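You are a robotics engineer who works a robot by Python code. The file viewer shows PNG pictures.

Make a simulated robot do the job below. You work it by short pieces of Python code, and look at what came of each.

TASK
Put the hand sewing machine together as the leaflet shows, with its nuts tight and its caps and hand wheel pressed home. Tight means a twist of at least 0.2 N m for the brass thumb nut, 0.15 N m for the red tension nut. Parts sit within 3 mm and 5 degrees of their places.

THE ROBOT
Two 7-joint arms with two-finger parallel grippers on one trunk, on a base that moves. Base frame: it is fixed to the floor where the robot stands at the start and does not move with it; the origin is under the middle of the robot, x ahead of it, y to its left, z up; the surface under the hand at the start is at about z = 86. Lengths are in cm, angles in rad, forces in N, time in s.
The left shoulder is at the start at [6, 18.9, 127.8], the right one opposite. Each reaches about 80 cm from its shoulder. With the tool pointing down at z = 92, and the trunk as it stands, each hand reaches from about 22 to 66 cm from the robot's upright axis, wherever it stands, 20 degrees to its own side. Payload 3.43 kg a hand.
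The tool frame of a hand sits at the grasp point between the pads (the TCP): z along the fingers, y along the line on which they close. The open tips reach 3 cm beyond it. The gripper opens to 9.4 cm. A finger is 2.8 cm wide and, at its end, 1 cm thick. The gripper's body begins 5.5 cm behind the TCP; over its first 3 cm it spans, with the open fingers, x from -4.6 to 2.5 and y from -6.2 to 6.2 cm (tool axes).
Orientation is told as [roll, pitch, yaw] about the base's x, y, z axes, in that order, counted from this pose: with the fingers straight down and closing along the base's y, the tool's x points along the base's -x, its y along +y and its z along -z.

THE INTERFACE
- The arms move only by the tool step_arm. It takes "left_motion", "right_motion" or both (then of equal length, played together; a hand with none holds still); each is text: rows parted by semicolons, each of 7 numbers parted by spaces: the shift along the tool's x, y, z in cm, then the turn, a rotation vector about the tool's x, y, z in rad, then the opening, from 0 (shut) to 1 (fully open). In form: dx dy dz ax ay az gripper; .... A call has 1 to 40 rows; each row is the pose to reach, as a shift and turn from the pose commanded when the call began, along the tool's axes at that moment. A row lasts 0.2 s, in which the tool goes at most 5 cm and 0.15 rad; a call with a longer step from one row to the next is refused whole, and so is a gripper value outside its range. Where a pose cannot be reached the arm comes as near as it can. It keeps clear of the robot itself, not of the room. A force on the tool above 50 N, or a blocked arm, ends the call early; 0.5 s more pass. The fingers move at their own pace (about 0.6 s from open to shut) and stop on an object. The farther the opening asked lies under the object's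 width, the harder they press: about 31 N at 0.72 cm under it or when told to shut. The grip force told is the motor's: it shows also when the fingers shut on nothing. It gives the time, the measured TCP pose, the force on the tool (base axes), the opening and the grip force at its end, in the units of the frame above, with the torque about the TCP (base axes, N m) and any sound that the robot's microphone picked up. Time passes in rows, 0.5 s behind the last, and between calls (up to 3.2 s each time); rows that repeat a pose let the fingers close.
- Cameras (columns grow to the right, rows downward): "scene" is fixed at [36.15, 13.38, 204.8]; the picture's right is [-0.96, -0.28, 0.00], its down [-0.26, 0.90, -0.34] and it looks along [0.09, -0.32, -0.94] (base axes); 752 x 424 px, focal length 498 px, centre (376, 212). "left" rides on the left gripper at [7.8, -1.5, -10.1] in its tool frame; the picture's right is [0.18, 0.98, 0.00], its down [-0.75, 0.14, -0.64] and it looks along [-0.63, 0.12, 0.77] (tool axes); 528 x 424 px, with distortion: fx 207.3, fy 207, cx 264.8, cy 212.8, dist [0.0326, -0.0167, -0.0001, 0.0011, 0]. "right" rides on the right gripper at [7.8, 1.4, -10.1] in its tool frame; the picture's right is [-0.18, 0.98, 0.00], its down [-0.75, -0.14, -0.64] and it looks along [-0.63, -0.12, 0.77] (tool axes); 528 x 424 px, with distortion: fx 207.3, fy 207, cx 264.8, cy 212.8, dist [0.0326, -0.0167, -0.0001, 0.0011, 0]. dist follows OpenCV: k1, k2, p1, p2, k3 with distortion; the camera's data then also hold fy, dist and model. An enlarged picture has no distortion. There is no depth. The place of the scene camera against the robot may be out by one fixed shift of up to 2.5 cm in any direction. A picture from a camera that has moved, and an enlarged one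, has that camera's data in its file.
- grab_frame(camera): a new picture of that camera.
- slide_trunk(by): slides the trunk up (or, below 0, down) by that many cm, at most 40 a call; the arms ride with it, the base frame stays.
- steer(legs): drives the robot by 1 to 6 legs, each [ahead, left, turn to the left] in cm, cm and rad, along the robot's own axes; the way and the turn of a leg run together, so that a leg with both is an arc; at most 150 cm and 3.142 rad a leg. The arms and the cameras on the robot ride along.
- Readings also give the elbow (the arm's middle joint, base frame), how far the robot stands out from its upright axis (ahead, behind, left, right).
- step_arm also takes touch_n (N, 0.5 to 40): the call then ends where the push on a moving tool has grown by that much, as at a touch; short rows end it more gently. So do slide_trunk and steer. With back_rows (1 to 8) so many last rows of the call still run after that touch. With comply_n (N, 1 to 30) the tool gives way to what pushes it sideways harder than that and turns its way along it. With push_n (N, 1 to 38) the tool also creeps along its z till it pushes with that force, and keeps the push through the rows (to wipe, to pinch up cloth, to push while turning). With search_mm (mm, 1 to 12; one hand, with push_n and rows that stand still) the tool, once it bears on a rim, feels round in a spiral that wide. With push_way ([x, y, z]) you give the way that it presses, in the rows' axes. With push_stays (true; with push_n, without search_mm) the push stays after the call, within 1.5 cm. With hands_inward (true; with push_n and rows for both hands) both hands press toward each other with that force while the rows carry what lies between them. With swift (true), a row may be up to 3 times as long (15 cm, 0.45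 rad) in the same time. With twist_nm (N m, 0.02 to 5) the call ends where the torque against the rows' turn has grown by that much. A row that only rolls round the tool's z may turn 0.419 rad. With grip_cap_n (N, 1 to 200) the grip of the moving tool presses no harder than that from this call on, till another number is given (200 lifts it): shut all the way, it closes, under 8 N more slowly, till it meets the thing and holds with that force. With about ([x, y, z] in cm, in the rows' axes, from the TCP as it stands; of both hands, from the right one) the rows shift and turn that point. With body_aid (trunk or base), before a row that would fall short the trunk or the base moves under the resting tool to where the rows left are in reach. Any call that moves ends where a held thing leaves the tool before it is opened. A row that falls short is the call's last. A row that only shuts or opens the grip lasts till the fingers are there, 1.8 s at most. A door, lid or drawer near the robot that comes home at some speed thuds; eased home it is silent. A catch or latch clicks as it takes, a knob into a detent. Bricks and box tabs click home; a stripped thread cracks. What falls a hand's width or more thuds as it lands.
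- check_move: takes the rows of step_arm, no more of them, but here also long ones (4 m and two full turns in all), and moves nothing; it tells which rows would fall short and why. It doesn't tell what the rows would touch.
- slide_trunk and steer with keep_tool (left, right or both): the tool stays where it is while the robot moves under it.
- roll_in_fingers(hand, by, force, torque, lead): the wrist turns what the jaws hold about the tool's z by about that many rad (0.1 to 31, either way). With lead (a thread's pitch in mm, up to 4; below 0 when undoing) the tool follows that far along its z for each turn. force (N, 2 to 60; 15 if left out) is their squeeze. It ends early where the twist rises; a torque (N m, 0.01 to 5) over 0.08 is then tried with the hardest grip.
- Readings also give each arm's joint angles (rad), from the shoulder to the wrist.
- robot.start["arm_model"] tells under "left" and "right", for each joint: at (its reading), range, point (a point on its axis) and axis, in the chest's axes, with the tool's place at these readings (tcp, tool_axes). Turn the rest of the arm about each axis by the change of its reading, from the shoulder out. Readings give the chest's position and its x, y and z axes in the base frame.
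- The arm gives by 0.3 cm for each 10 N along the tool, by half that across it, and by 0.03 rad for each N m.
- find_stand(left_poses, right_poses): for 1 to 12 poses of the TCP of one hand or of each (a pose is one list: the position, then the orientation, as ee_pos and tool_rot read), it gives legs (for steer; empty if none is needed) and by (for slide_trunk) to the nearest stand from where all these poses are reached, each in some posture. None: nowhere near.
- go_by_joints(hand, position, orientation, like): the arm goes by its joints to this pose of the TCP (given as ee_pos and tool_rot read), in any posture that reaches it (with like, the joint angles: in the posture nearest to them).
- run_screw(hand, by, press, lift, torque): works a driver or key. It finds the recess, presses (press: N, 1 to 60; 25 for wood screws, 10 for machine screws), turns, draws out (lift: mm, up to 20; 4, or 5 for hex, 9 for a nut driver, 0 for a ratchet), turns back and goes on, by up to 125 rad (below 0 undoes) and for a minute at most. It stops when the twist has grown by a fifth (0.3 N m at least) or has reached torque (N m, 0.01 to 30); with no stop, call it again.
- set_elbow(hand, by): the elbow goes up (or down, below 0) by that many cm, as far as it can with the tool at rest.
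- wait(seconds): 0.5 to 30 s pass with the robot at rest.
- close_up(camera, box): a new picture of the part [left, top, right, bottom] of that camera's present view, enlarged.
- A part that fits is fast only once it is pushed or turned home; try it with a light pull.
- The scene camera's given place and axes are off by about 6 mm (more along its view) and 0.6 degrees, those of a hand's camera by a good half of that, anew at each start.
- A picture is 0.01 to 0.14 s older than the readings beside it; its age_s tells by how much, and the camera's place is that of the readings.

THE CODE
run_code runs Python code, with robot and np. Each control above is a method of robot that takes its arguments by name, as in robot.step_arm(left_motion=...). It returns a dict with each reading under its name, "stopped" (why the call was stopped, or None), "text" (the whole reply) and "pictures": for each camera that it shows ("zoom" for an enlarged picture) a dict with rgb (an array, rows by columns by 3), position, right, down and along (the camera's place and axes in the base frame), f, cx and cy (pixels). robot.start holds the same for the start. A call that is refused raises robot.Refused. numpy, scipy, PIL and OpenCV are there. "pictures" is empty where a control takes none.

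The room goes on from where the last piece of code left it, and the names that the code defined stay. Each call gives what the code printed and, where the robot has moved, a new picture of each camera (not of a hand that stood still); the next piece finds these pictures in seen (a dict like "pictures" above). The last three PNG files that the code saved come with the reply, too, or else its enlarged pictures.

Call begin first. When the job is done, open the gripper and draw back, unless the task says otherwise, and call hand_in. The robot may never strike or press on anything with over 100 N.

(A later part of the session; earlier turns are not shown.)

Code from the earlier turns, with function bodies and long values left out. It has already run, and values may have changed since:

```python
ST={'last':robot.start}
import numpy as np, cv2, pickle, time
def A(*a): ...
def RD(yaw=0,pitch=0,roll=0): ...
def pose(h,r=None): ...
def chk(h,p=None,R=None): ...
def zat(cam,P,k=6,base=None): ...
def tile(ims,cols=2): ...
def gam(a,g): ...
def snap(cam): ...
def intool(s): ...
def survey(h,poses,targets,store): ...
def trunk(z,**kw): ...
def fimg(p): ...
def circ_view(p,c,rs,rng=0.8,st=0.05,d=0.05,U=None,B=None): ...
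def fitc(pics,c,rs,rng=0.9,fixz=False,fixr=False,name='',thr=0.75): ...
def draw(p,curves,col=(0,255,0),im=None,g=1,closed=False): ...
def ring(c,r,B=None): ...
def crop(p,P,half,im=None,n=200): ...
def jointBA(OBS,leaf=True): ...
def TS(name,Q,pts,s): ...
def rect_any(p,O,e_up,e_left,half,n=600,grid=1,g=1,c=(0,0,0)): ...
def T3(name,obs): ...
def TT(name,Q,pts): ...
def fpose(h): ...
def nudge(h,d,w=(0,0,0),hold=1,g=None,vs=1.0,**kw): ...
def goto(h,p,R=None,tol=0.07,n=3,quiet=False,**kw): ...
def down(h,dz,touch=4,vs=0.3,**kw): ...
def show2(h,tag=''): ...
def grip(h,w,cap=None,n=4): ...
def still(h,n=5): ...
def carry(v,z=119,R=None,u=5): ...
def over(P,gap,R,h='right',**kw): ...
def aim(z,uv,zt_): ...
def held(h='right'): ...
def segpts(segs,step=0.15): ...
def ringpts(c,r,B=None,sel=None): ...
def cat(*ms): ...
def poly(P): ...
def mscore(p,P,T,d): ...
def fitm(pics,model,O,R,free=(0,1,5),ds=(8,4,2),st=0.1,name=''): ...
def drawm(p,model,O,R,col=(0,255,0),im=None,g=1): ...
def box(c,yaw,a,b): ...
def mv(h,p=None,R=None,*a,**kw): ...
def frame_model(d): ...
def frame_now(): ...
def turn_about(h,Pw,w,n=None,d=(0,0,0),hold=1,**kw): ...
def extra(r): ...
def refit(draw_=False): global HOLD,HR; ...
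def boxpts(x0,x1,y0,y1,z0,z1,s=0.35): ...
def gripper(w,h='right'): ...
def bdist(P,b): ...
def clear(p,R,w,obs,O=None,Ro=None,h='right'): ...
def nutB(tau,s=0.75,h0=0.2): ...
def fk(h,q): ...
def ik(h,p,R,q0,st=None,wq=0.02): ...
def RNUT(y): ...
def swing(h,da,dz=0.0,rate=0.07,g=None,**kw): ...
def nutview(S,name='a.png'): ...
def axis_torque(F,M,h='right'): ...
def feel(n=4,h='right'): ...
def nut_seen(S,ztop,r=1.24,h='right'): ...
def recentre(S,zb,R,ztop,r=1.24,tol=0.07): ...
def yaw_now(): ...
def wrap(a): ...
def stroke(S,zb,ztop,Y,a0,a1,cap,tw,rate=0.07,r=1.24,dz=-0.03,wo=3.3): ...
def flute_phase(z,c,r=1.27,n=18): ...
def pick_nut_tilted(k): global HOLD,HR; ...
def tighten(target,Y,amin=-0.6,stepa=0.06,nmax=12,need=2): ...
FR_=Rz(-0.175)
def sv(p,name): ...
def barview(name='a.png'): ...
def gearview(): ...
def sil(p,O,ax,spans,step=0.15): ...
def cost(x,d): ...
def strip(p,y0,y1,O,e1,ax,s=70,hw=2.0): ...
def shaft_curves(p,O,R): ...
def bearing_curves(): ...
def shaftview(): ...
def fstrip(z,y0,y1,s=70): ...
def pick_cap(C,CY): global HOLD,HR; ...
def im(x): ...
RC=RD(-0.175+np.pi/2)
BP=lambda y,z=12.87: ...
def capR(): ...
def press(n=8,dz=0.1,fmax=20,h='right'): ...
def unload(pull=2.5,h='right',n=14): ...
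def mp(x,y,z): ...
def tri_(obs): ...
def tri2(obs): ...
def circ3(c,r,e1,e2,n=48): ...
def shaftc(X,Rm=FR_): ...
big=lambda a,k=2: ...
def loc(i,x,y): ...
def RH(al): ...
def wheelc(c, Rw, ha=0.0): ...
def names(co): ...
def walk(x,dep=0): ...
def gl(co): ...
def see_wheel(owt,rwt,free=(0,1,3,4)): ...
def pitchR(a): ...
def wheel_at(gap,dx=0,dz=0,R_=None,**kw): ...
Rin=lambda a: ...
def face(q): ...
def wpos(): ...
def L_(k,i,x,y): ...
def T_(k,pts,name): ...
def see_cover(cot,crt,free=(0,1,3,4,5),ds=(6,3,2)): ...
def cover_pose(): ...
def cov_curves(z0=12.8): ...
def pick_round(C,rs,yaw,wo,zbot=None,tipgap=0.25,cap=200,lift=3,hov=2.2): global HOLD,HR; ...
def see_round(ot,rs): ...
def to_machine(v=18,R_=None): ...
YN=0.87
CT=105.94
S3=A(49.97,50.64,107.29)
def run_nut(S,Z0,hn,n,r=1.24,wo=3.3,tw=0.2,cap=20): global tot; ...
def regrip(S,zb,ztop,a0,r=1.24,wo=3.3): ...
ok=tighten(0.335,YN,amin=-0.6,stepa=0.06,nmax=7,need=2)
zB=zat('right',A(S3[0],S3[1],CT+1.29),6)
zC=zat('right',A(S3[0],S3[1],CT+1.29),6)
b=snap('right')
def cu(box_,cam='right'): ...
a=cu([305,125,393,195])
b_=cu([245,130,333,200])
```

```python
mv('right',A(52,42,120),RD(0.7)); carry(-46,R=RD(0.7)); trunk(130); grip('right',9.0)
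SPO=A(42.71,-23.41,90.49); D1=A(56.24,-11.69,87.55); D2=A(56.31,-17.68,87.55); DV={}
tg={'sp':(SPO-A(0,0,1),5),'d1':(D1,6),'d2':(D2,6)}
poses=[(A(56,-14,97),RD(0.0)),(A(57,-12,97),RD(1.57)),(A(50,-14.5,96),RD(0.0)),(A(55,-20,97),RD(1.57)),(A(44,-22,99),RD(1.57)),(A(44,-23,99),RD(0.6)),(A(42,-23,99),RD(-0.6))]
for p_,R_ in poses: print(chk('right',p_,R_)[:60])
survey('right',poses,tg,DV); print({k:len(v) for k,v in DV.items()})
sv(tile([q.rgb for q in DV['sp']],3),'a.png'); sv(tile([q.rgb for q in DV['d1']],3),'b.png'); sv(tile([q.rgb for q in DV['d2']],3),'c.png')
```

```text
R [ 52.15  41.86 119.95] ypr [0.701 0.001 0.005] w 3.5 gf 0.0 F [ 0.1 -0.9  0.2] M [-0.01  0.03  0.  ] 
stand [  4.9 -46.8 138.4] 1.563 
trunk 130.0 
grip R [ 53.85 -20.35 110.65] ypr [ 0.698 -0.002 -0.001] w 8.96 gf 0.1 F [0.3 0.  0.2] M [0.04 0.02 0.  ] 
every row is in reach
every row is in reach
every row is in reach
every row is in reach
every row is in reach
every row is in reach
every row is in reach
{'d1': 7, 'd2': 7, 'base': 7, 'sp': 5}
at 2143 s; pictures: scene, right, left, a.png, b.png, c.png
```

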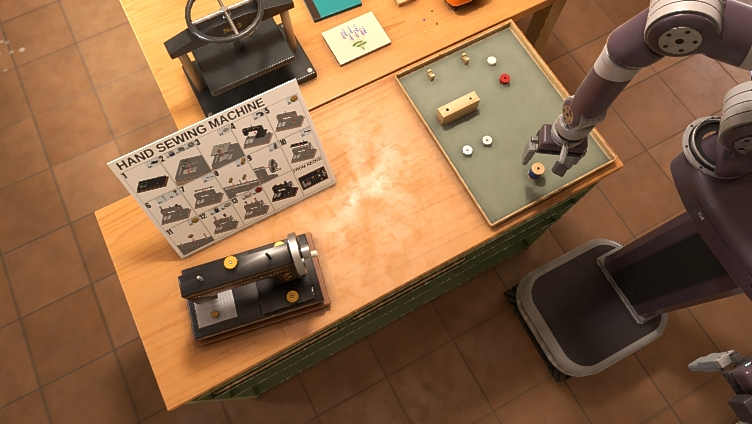

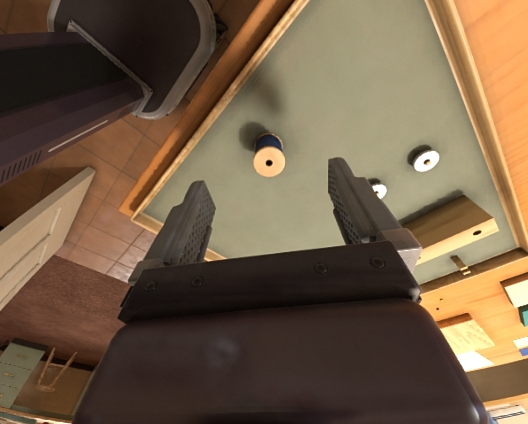

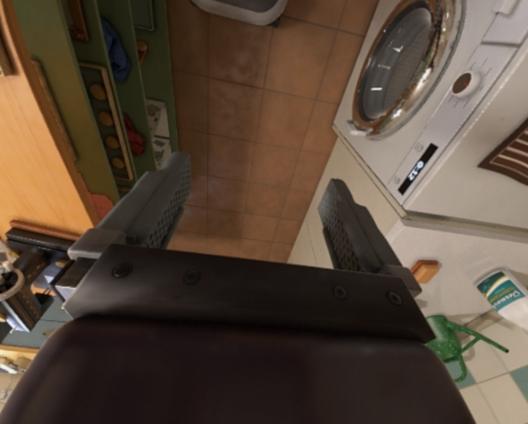

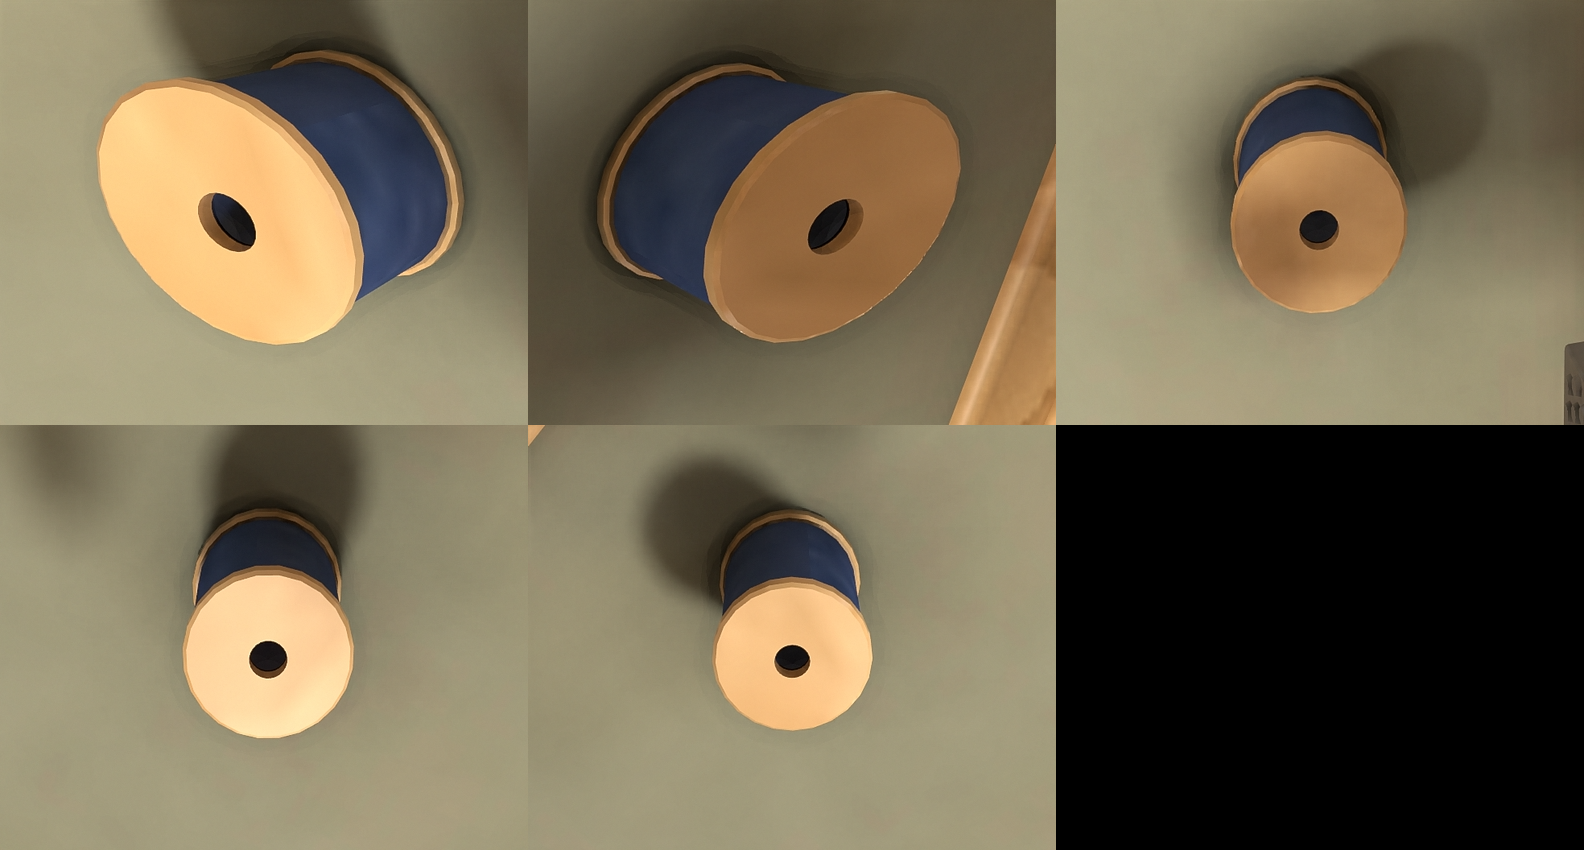

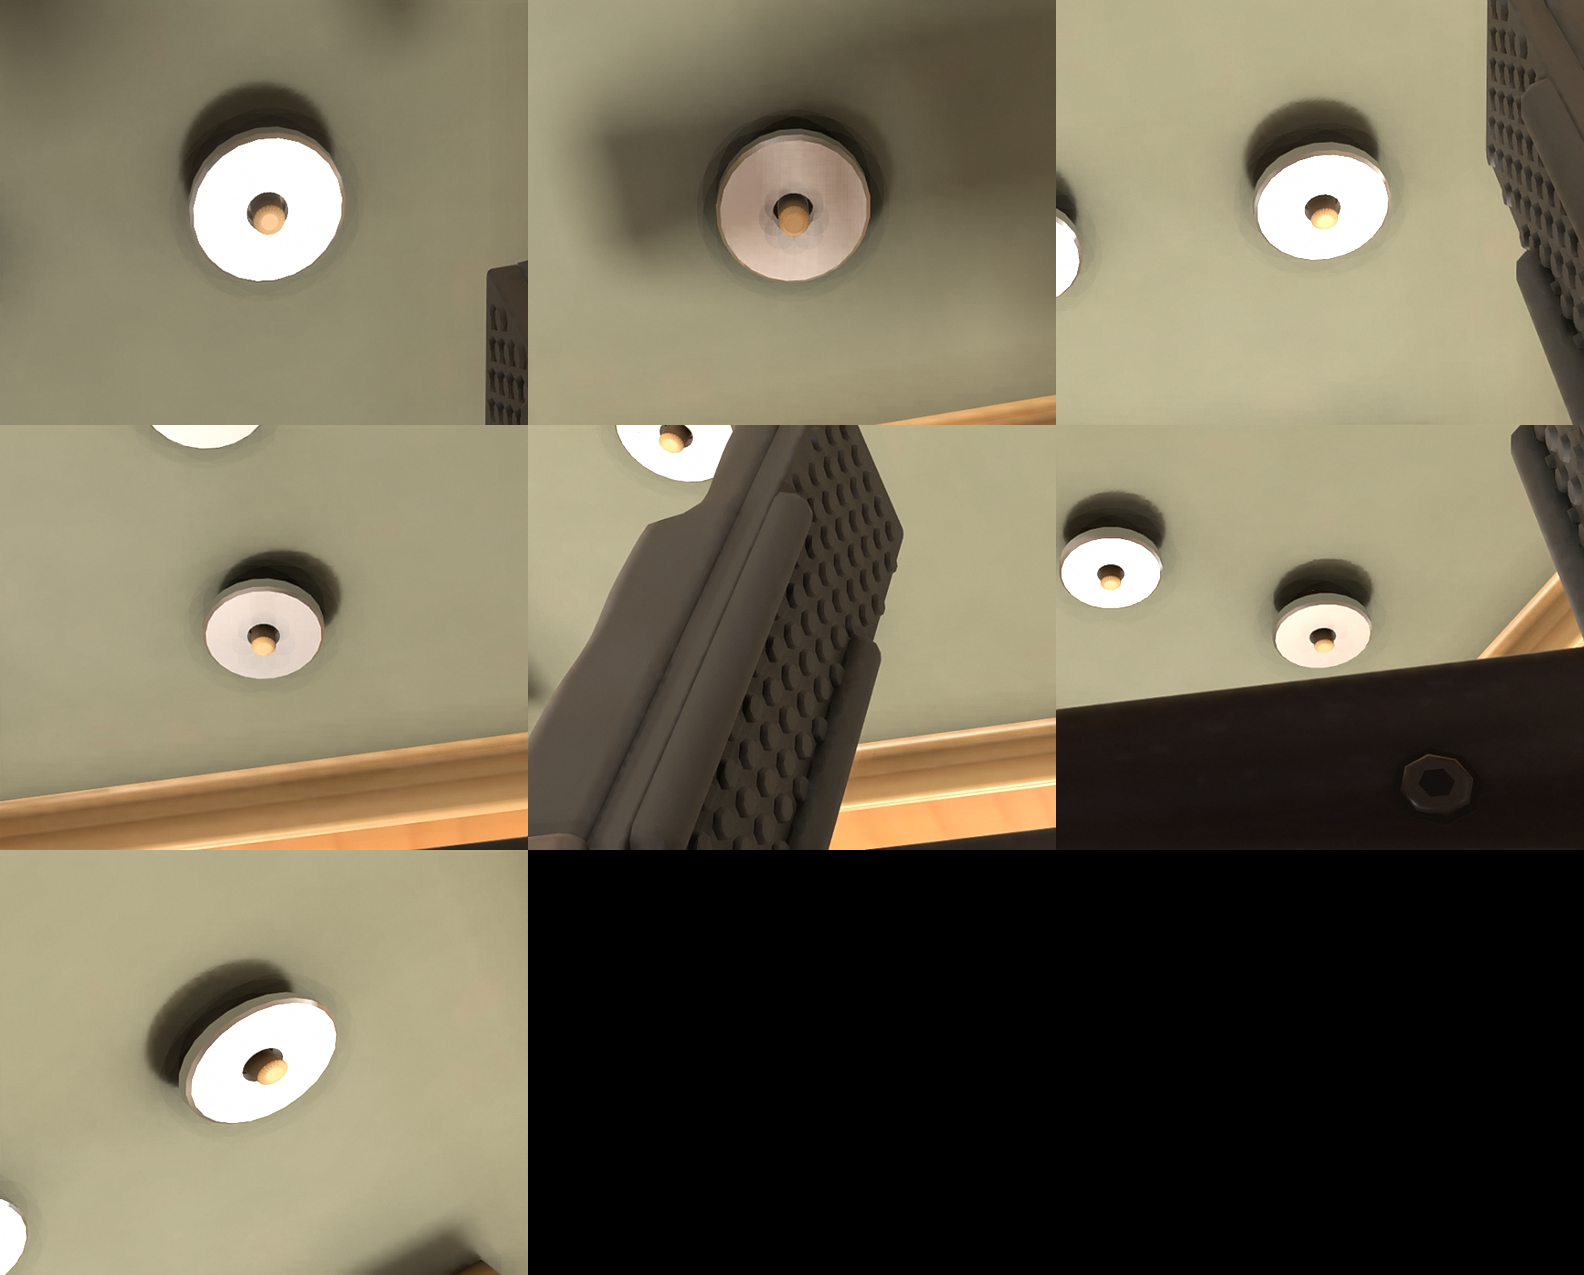

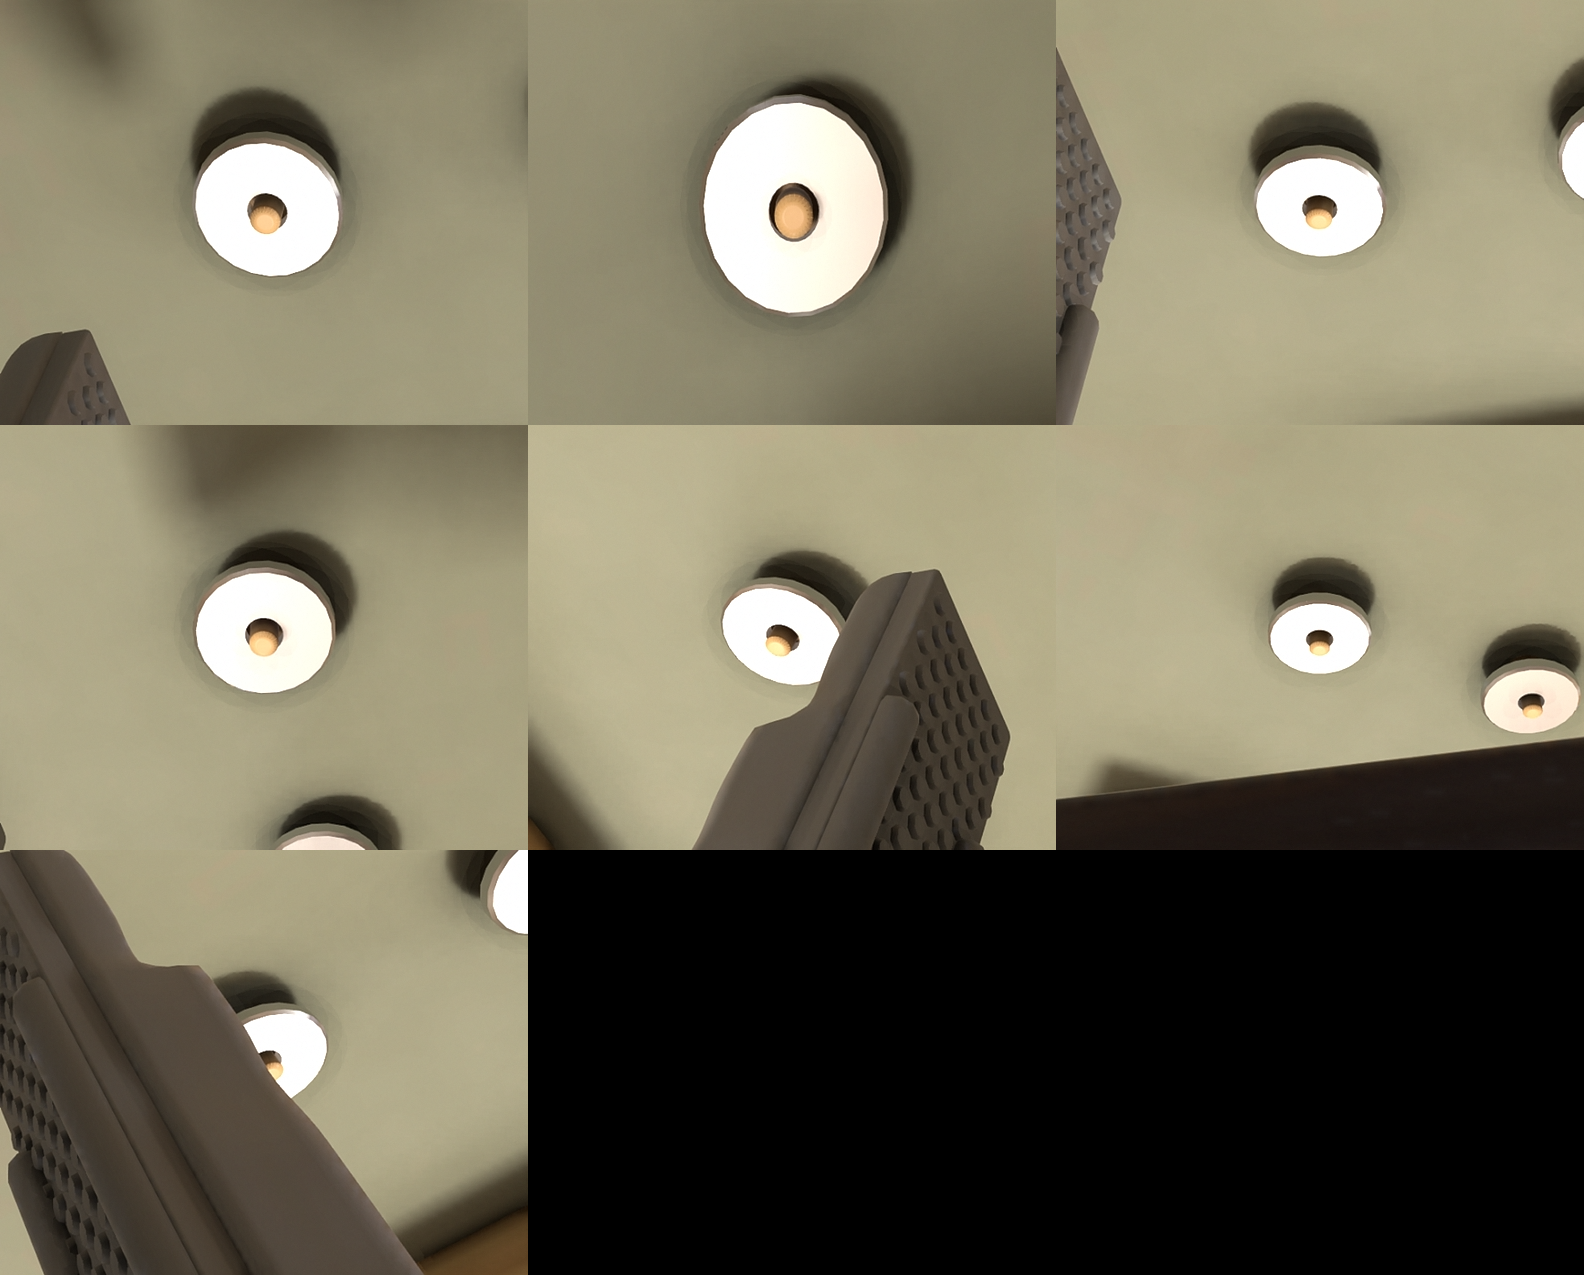

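```python
fs=fitc(DV['sp'],SPO,[1.55,0.34],name='spool')[0]
f1=fitc([DV['d1'][i] for i in (0,1,2,3,5,6)],D1,[1.2,0.34],name='d1')[0]; f2=fitc([DV['d2'][i] for i in (0,1,2,3,5)],D2,[1.2,0.34],name='d2')[0]
RS=(float(fs[3]),float(fs[4]))
ot=pick_round(fs,RS,1.2,4.4,tipgap=0.12,hov=5.0,lift=3)
```

```text
spool [ 42.66 -23.39  90.49   1.6    0.32] views [0, 3, 4] score 0.58 spread [0.02 0.05]
d1 [ 56.23 -11.7   87.53   1.25   0.33] views [0, 1, 2, 3, 4, 5] score 0.53 spread [0.05 0.04]
d2 [ 56.31 -17.67  87.49   1.23   0.34] views [0, 1, 2, 3, 4] score 0.62 spread [0.05 0.02]
goto [ 42.66 -23.45  94.59] err [ 0.    0.07 -0.05] [ 0.001  0.004 -0.001]
seen [ 42.68 -23.44  90.49] 0.50293905
goto [ 42.63 -23.38  93.59] err [ 0.05 -0.06 -0.03] [-0.002 -0.    -0.003]
 R [ 42.75 -23.45  89.66] ypr [ 1.202 -0.002 -0.002] w 4.41 gf 0.0 F [ 0.2 -0.1  0.3] M [-0.01 -0.02 -0.04] 
goto [ 42.69 -23.49  89.55] err [-0.01  0.06 -0.01] [-0.001  0.003 -0.002]
in tool [-0.05  0.03 -0.93] 0.45263773
grip R [ 42.76 -23.58  89.52] ypr [ 1.203 -0.002  0.001] w 3.07 gf 30.8 F [-0.1 -0.4 -0.1] M [-0.01 -0.    0.01] 
 R [ 42.68 -23.51  92.59] ypr [ 1.203 -0.002 -0.001] w 3.07 gf 31.5 F [0.6 0.1 0. ] M [ 0.   -0.01 -0.01] 
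top in tool [-0.12  0.02 -1.  ] 0.4320094
HOLD [-0.117  0.02   3.041]
at 2163 s; pictures: scene, right, a.png
```

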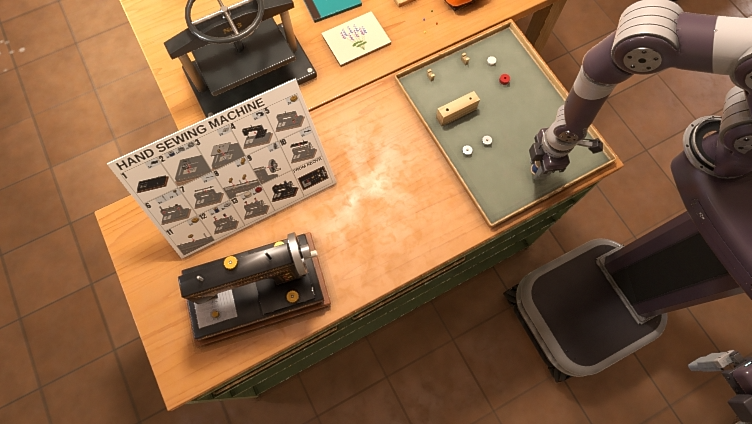

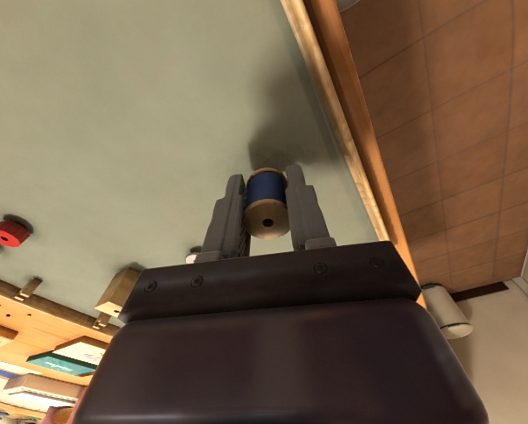

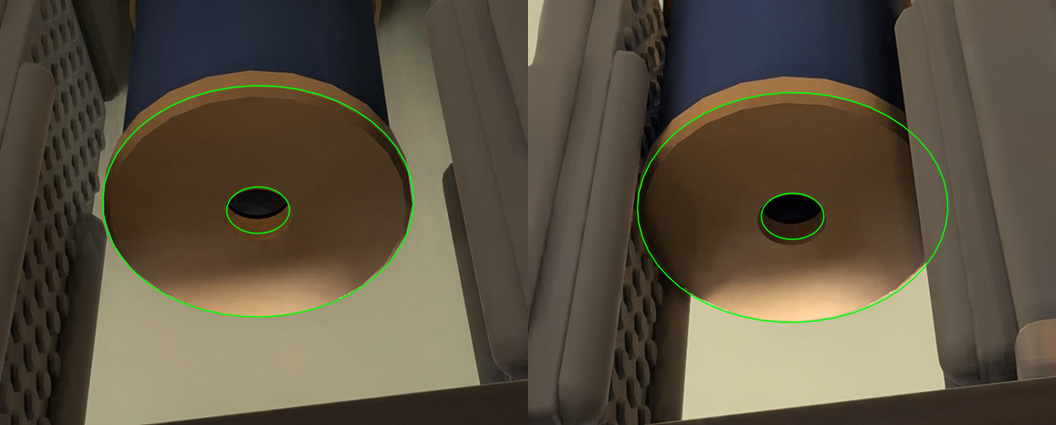

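```python
to_machine(14)
p_,R_=fpose('right'); zt=intool(zat('right',p_+R_@A(0,0,1),4))
ct,s_=circ_view(zt,A(-0.15,0,-1.0),(1.5,0.35),0.3,0.02,0.03); print(ct,s_)
cur=[ring(ct,1.5),ring(ct,0.35),ring(ct+A(0,0,0.12),1.6),ring(ct+A(0,0,4.04-0.1),1.6),ring(ct+A(0,0,4.04-0.3),1.5)]
sv(big(draw(zt,cur)),'a.png')
PIN=A(47.42,43.38,110.95); HOLD=ct+A(0,0,4.04)
over(PIN,4.0,RC)
z=zat('right',PIN,6); print(circ_view(z,PIN,[0.29],0.3,0.02,0.03)); sv(draw(z,[ring(PIN,0.29)]),'b.png')
```

```text
trunk 137.6 
stand [  5.   13.6 137.7] 1.562 
(array([  4.985,  13.601, 137.7  ]), np.float64(1.5620610513917128))
[-0.17  0.   -1.  ] 0.5600404
goto [ 47.41  43.15 118.03] err [-0.02  0.07 -0.04] [ 0.004 -0.003 -0.   ]
(array([ 47.4 ,  43.3 , 110.95]), np.float32(0.66566974))
at 2174 s; pictures: scene, right, left, a.png, b.png
```

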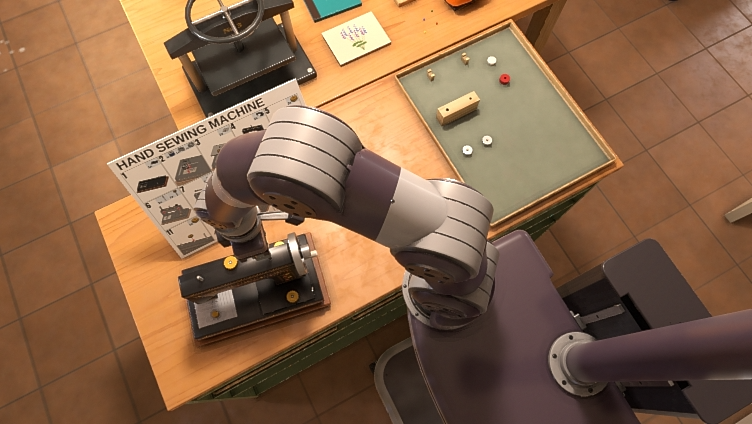

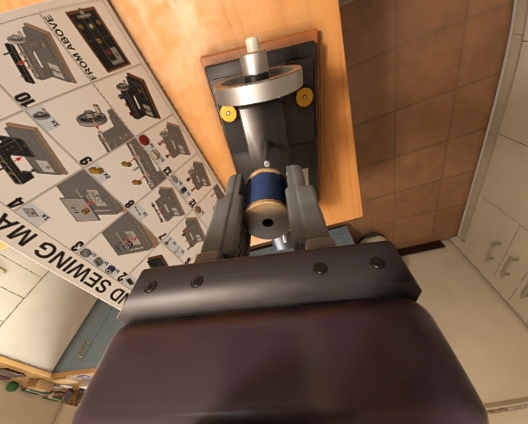

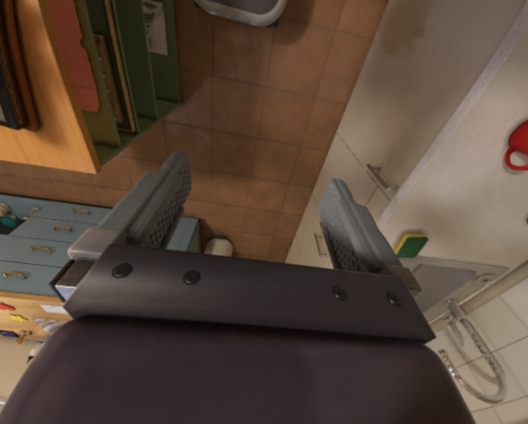

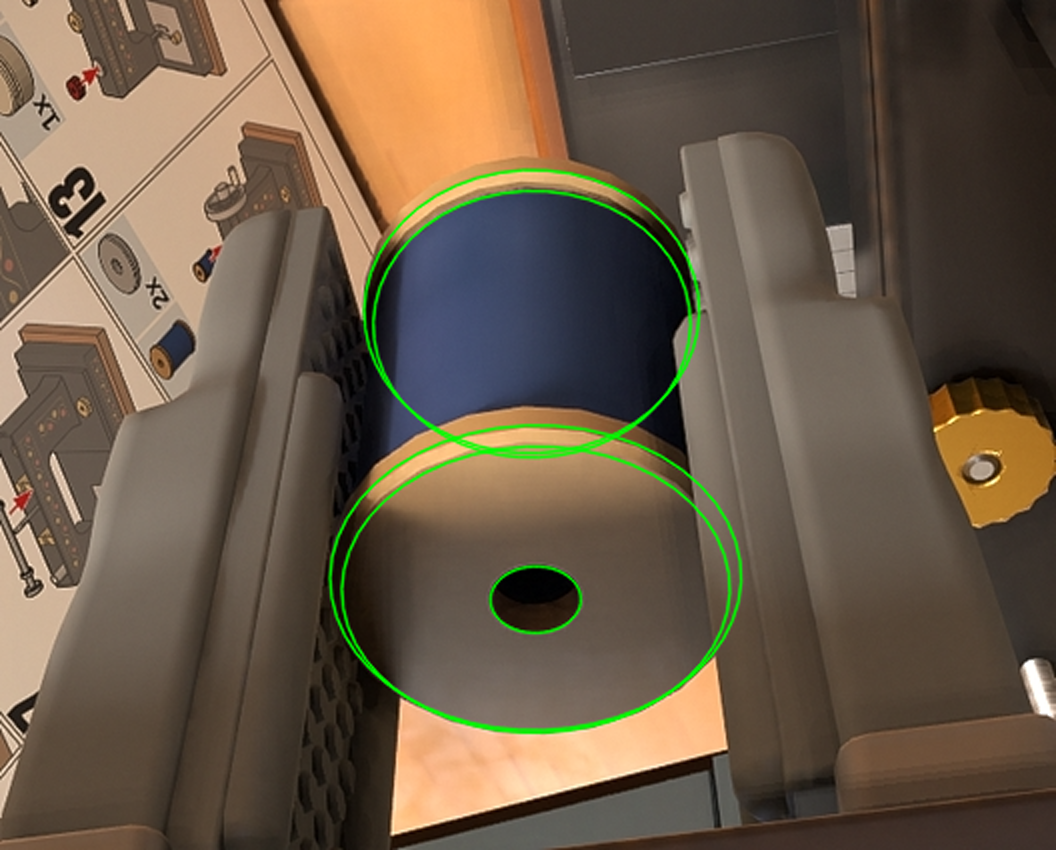

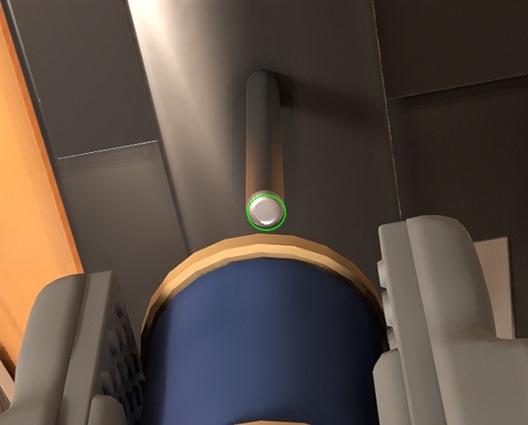

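```python
PIN=A(47.41,43.32,110.95); HOLD=A(-0.10,0,3.04)
over(PIN,0.5,RC,tol=0.05,vs=0.5); held()
st=down('right',1.3,touch=3,vs=0.06); P_=held(); print(st,'on pin %.2f'%(PIN[2]-P_[2])); feel()
if not st:
    st=down('right',3.6,touch=4,vs=0.15); P_=held(); print(st,'above cover %.2f'%(P_[2]-CT)); feel()
p_,R_=pose('right'); sv(zat('right',p_+R_@A(0,0,1),4),'a.png')
```

```text
goto [ 47.5   43.26 114.38] err [-0.11 -0.03  0.11] [-0.001 -0.001 -0.001]
held point [ 47.52  43.36 111.34]
   > stopped in row 7 (right hand): touch
 R [ 47.5   43.07 114.18] ypr [ 1.397 -0.002  0.001] w 3.07 gf 30.7 F [-1.   0.1  2.2] M [0.01 0.   0.  ] STOPPED
held point [ 47.48  43.19 111.13]
True on pin -0.18
   F [-0.1  0.6  0. ] Tz -0.000
at 2180 s; pictures: scene, right, a.png
```

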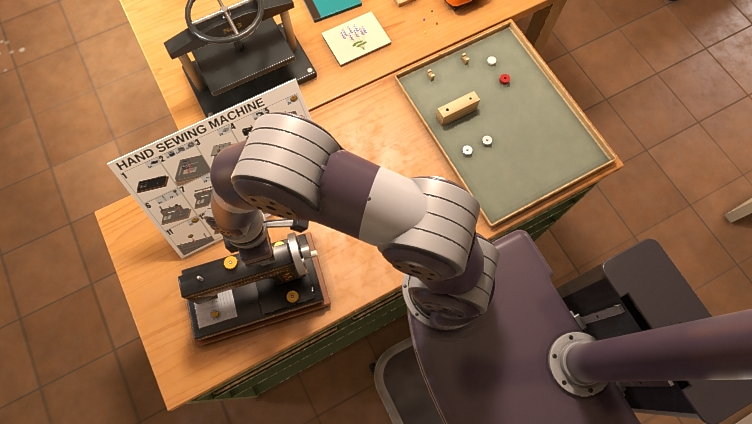

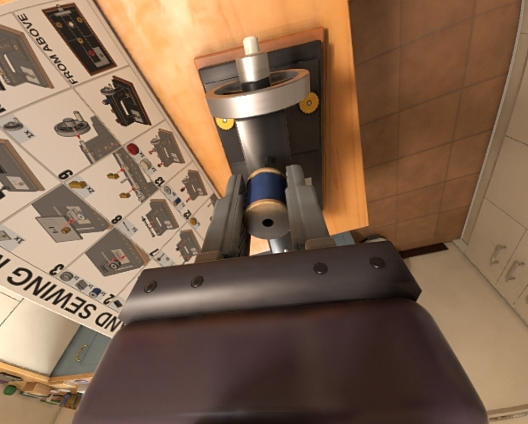

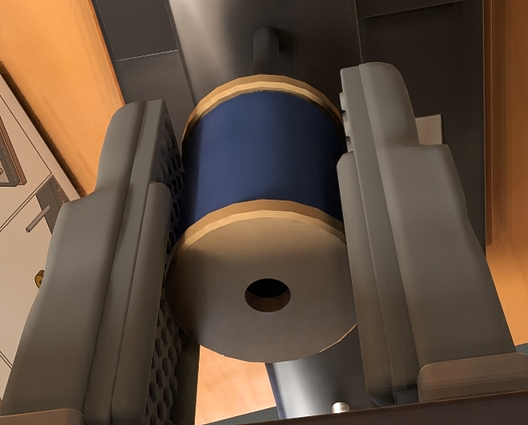

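```python
nudge('right',[0,0,0.5],vs=0.2)
zf=zat('right',A(PIN[0],PIN[1],CT+0.5),6); p_,R_=zf.tp; Hb=p_+R_@HOLD; print(Hb)
cur=[ring(A(PIN[0],PIN[1],CT),0.3),ring(A(PIN[0],PIN[1],CT+2),0.3)]
c_old=[ring(A(PIN[0],PIN[1],CT),0.3),ring(A(PIN[0],PIN[1],110.9),0.3),ring(A(PIN[0],PIN[1],110.96),0.22)]
sv(tile([big(gam(draw(zf,cur),0.6)[130:330,160:370],3),big(gam(draw(z,c_old),0.6)[50:250,160:370],3)]),'a.png')
```

```text
[ 47.438  43.33  111.672]
at 2181 s; pictures: scene, right, a.png
```

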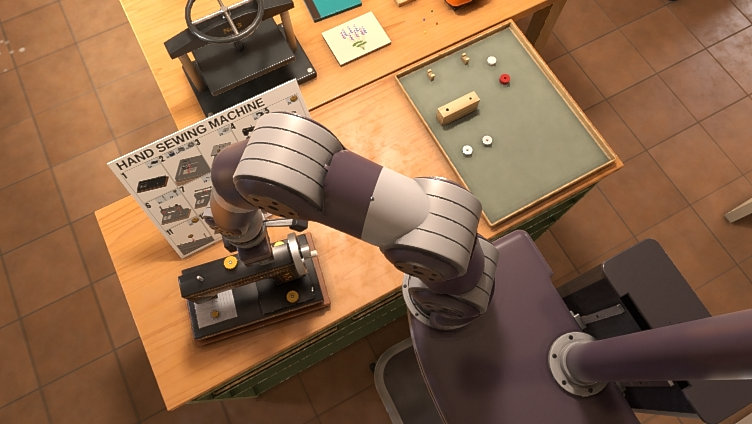

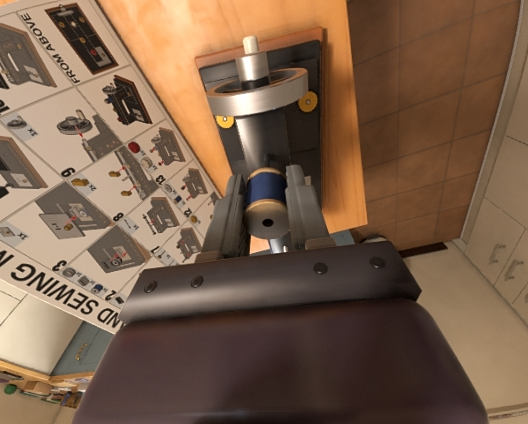

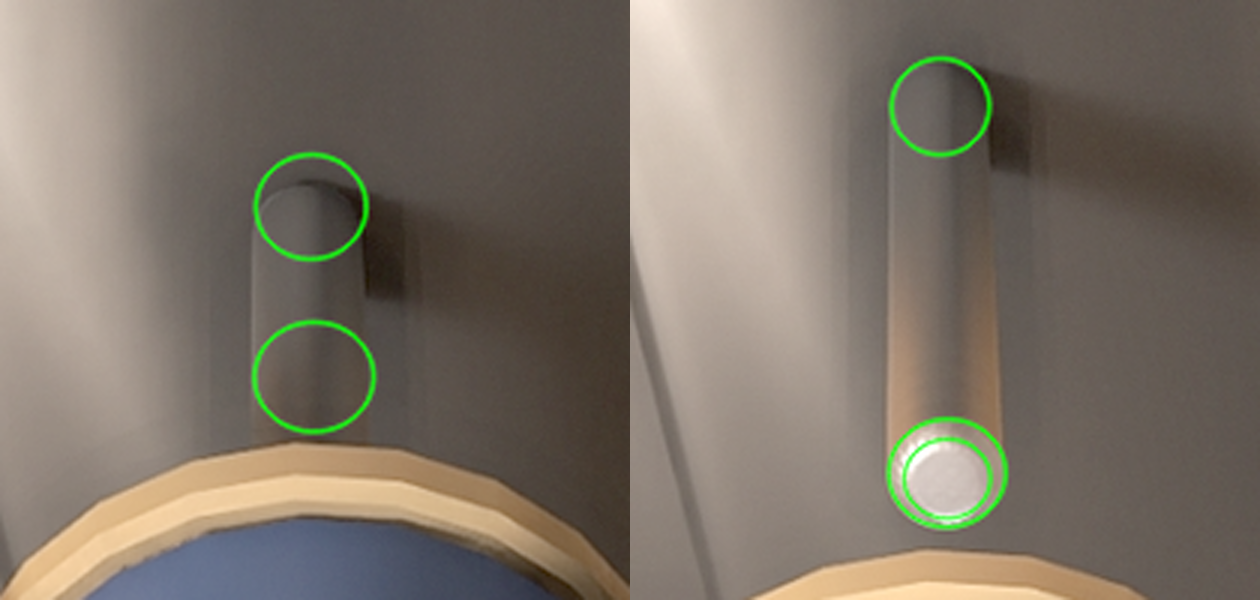

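```python
def foot_view(zc=CT,r=0.3):
    p_,R_=pose('right'); Hb=p_+R_@HOLD; zf=zat('right',A(Hb[0],Hb[1],zc+0.5),6); p_,R_=zf.tp; Hb=p_+R_@HOLD; print('held',Hb.round(2))
    return big(gam(draw(zf,[ring(A(Hb[0],Hb[1],zc),r)]),0.6)[130:330,160:370],3)
nudge('right',FR_@A(0.02,0.14,-0.2),vs=0.1,hold=2)
sv(foot_view(),'a.png')
```

```text
held [ 47.53  43.33 111.46]
at 2182 s; pictures: scene, a.png
```

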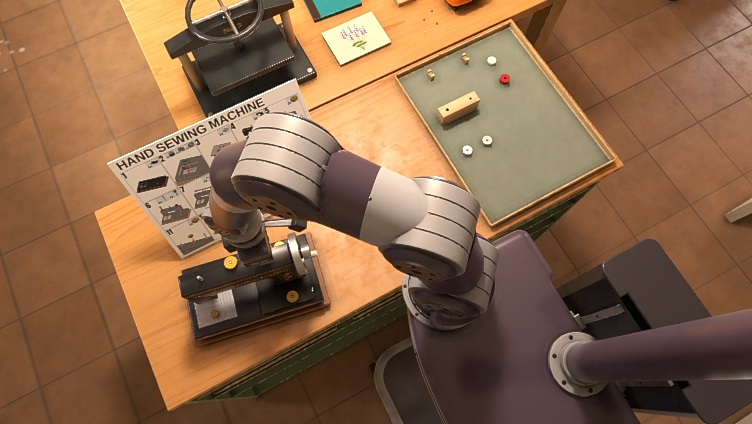

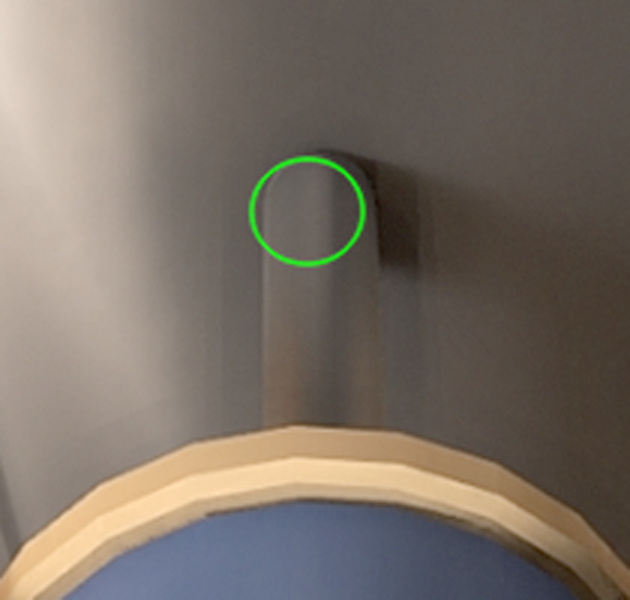

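```python
nudge('right',FR_@A(-0.05,-0.01,-0.1),vs=0.1,hold=2); i1=foot_view()
st=down('right',1.1,touch=4,vs=0.06); P_=held(); print(st,'on pin %.2f'%(PIN[2]-P_[2])); feel(); i2=foot_view()
if not st:
    st=down('right',3.6,touch=4,vs=0.15); P_=held(); print(st,'above cover %.2f'%(P_[2]-CT)); feel()
sv(tile([i1,i2]),'b.png')
p_,R_=pose('right'); sv(zat('right',p_+R_@A(0,0,1),4),'a.png')
```

```text
held [ 47.46  43.35 111.38]
 R [ 47.41  43.26 113.28] ypr [1.397 0.    0.001] w 3.07 gf 31.2 F [-0.2 -0.9 -0.9] M [-0.01 -0.01 -0.02] 
held point [ 47.47  43.38 110.27]
False on pin 0.68
   F [-0.1  0.2 -0.5] Tz 0.020
held [ 47.47  43.39 110.28]
 R [ 47.55  43.44 109.61] ypr [1.397 0.    0.001] w 3.07 gf 30.3 F [-0.9 -1.5 -0.8] M [0.04 0.   0.04] 
held point [ 47.55  43.56 106.55]
False above cover 0.61
   F [ 0.3 -1.8 -0.8] Tz 0.031
at 2195 s; pictures: scene, right, b.png, a.png
```

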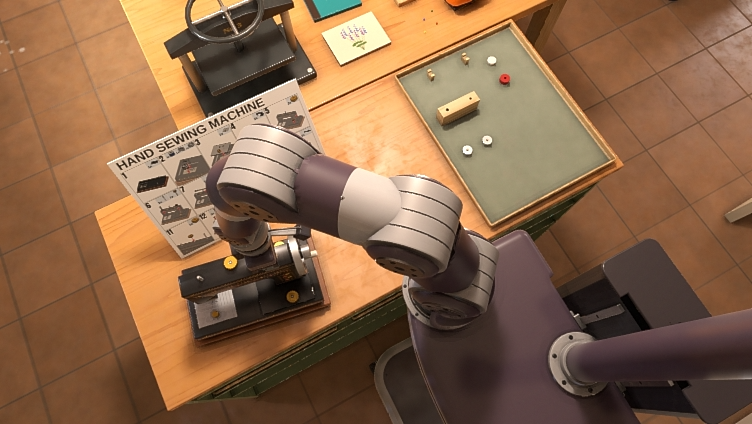

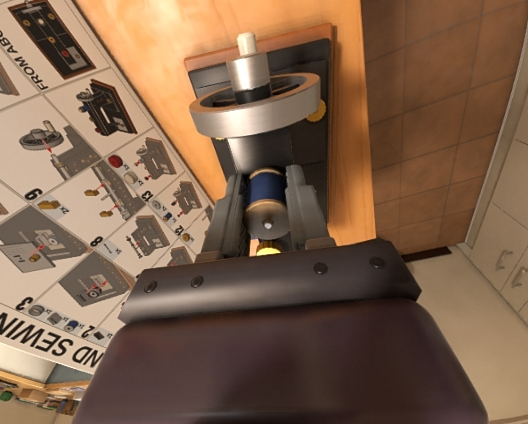

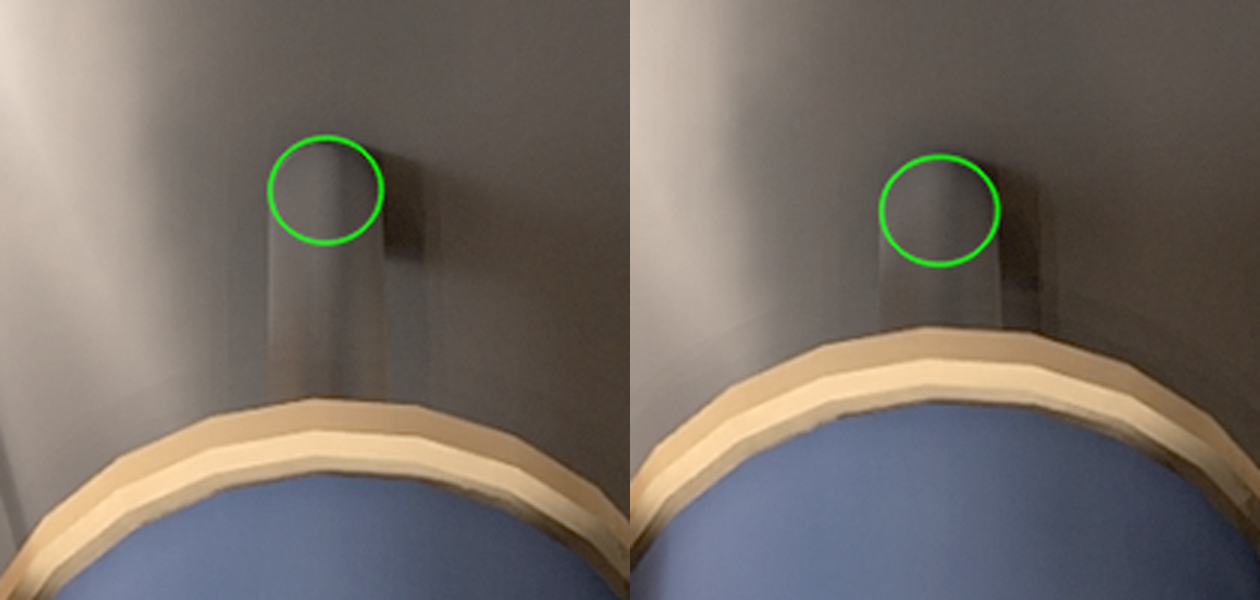

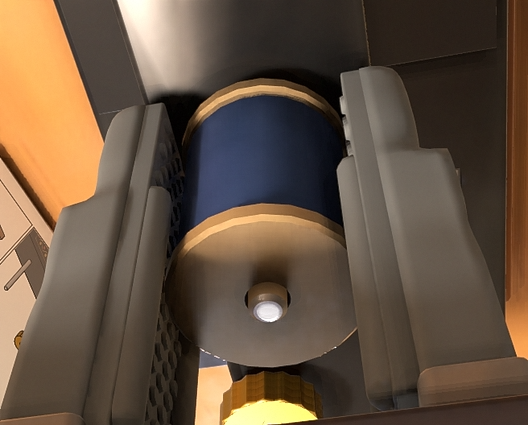

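```python
nudge('right',FR_@A(0,-0.06,0),vs=0.1)
st=down('right',1.0,touch=4,vs=0.06); P_=held(); print(st,'above cover %.2f'%(P_[2]-CT)); feel()
nudge('right',[0,0,0.05],vs=0.1)
grip('right',4.6); nudge('right',[0,0,8],vs=0.8)
zs_=zat('right',A(PIN[0],PIN[1],110),6); print(circ_view(zs_,A(PIN[0],PIN[1],CT+4.04),(1.5,0.35),0.3,0.02,0.03), circ_view(zs_,PIN,(0.29,),0.3,0.02,0.03))
sv(draw(zs_,[ring(A(PIN[0],PIN[1],CT+4.04),1.5),ring(PIN,0.29)]),'a.png')
carry(-40,R=RD(1.57)); trunk(130)
```

```text
> stopped in row 15 (right hand): touch
 R [ 47.55  43.26 109.15] ypr [ 1.397 -0.002  0.001] w 3.07 gf 31.3 F [ 0.1 -0.5  1.9] M [-0.01  0.01  0.  ] STOPPED
held point [ 47.48  43.39 106.04]
True above cover 0.10
   F [-0.   0.6  1.2] Tz -0.010
grip R [ 47.51  43.24 109.09] ypr [1.397 0.    0.001] w 4.59 gf 0.2 F [ 0.9 -0.1  0.4] M [0.01 0.01 0.01] 
(array([ 47.39,  43.5 , 109.98]), np.float32(0.38475394)) (array([ 47.41,  43.42, 110.95]), np.float32(0.57912225))
stand [  4.9 -40.3 137.7] 1.562 
trunk 130.0
at 2210 s; pictures: scene, right, left, a.png
```

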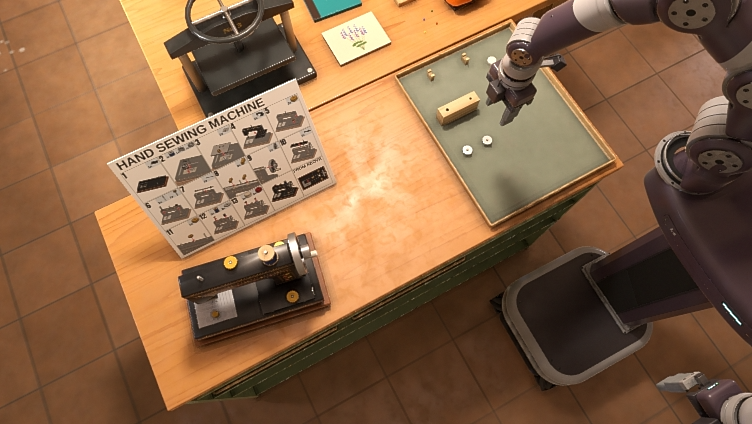

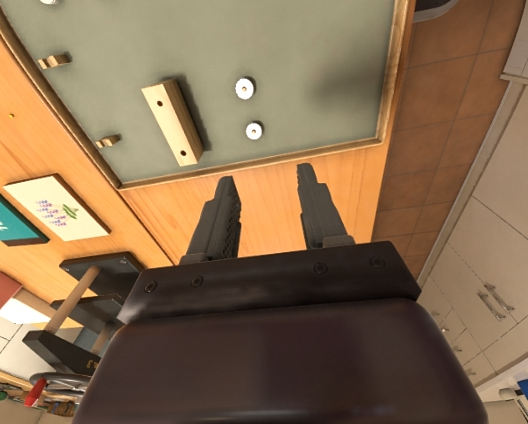

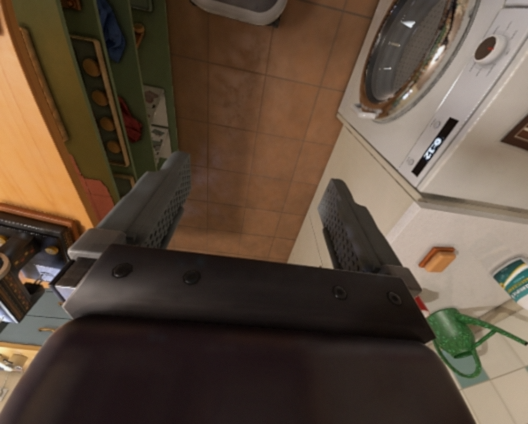

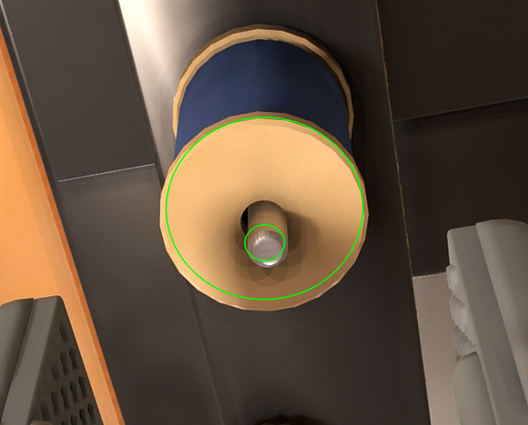

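```python
c=f1[:3]
sv(tile([big(draw(DV['d1'][i],[ring(c,1.2),ring(c-A(0,0,0.4),1.3)])[110:310,150:380],3) for i in (2,6)]),'b.png')
DT=0.4; RDI=(1.2,0.34)
ot=pick_round(A(f2[0],f2[1],87.51),RDI,1.57,3.5,zbot=87.51-DT,tipgap=-0.12,hov=2.0,lift=2.5)
```

```text
goto [ 56.37 -17.64  91.99] err [-0.06 -0.03 -0.03] [-0.002 -0.002 -0.   ]
seen [ 56.33 -17.62  87.51] 0.36325827
goto [ 56.34 -17.63  90.79] err [-0.    0.02  0.07] [ 0.005  0.004 -0.   ]
 R [ 56.37 -17.79  89.95] ypr [ 1.57   0.005 -0.004] w 3.49 gf 0.0 F [-0.3 -0.7 -0.6] M [0.02 0.01 0.04] 
goto [ 56.28 -17.58  89.96] err [ 0.05 -0.04  0.  ] [-0.006 -0.002  0.001]
in tool [ 0.15 -0.03  2.45] 0.3801188
grip R [ 56.18 -17.47  89.9 ] ypr [ 1.569 -0.006  0.002] w 2.48 gf 30.7 F [ 1.9 -0.5 -0.2] M [0.03 0.   0.02] 
 R [ 56.34 -17.62  92.44] ypr [ 1.57  -0.004  0.003] w 2.48 gf 31.0 F [ 0.4 -0.3  0. ] M [-0.01 -0.02 -0.01] 
top in tool [0.15 0.   2.4 ] 0.38904288
HOLD [0.151 0.    2.796]
at 2226 s; pictures: scene, right, b.png, a.png
```

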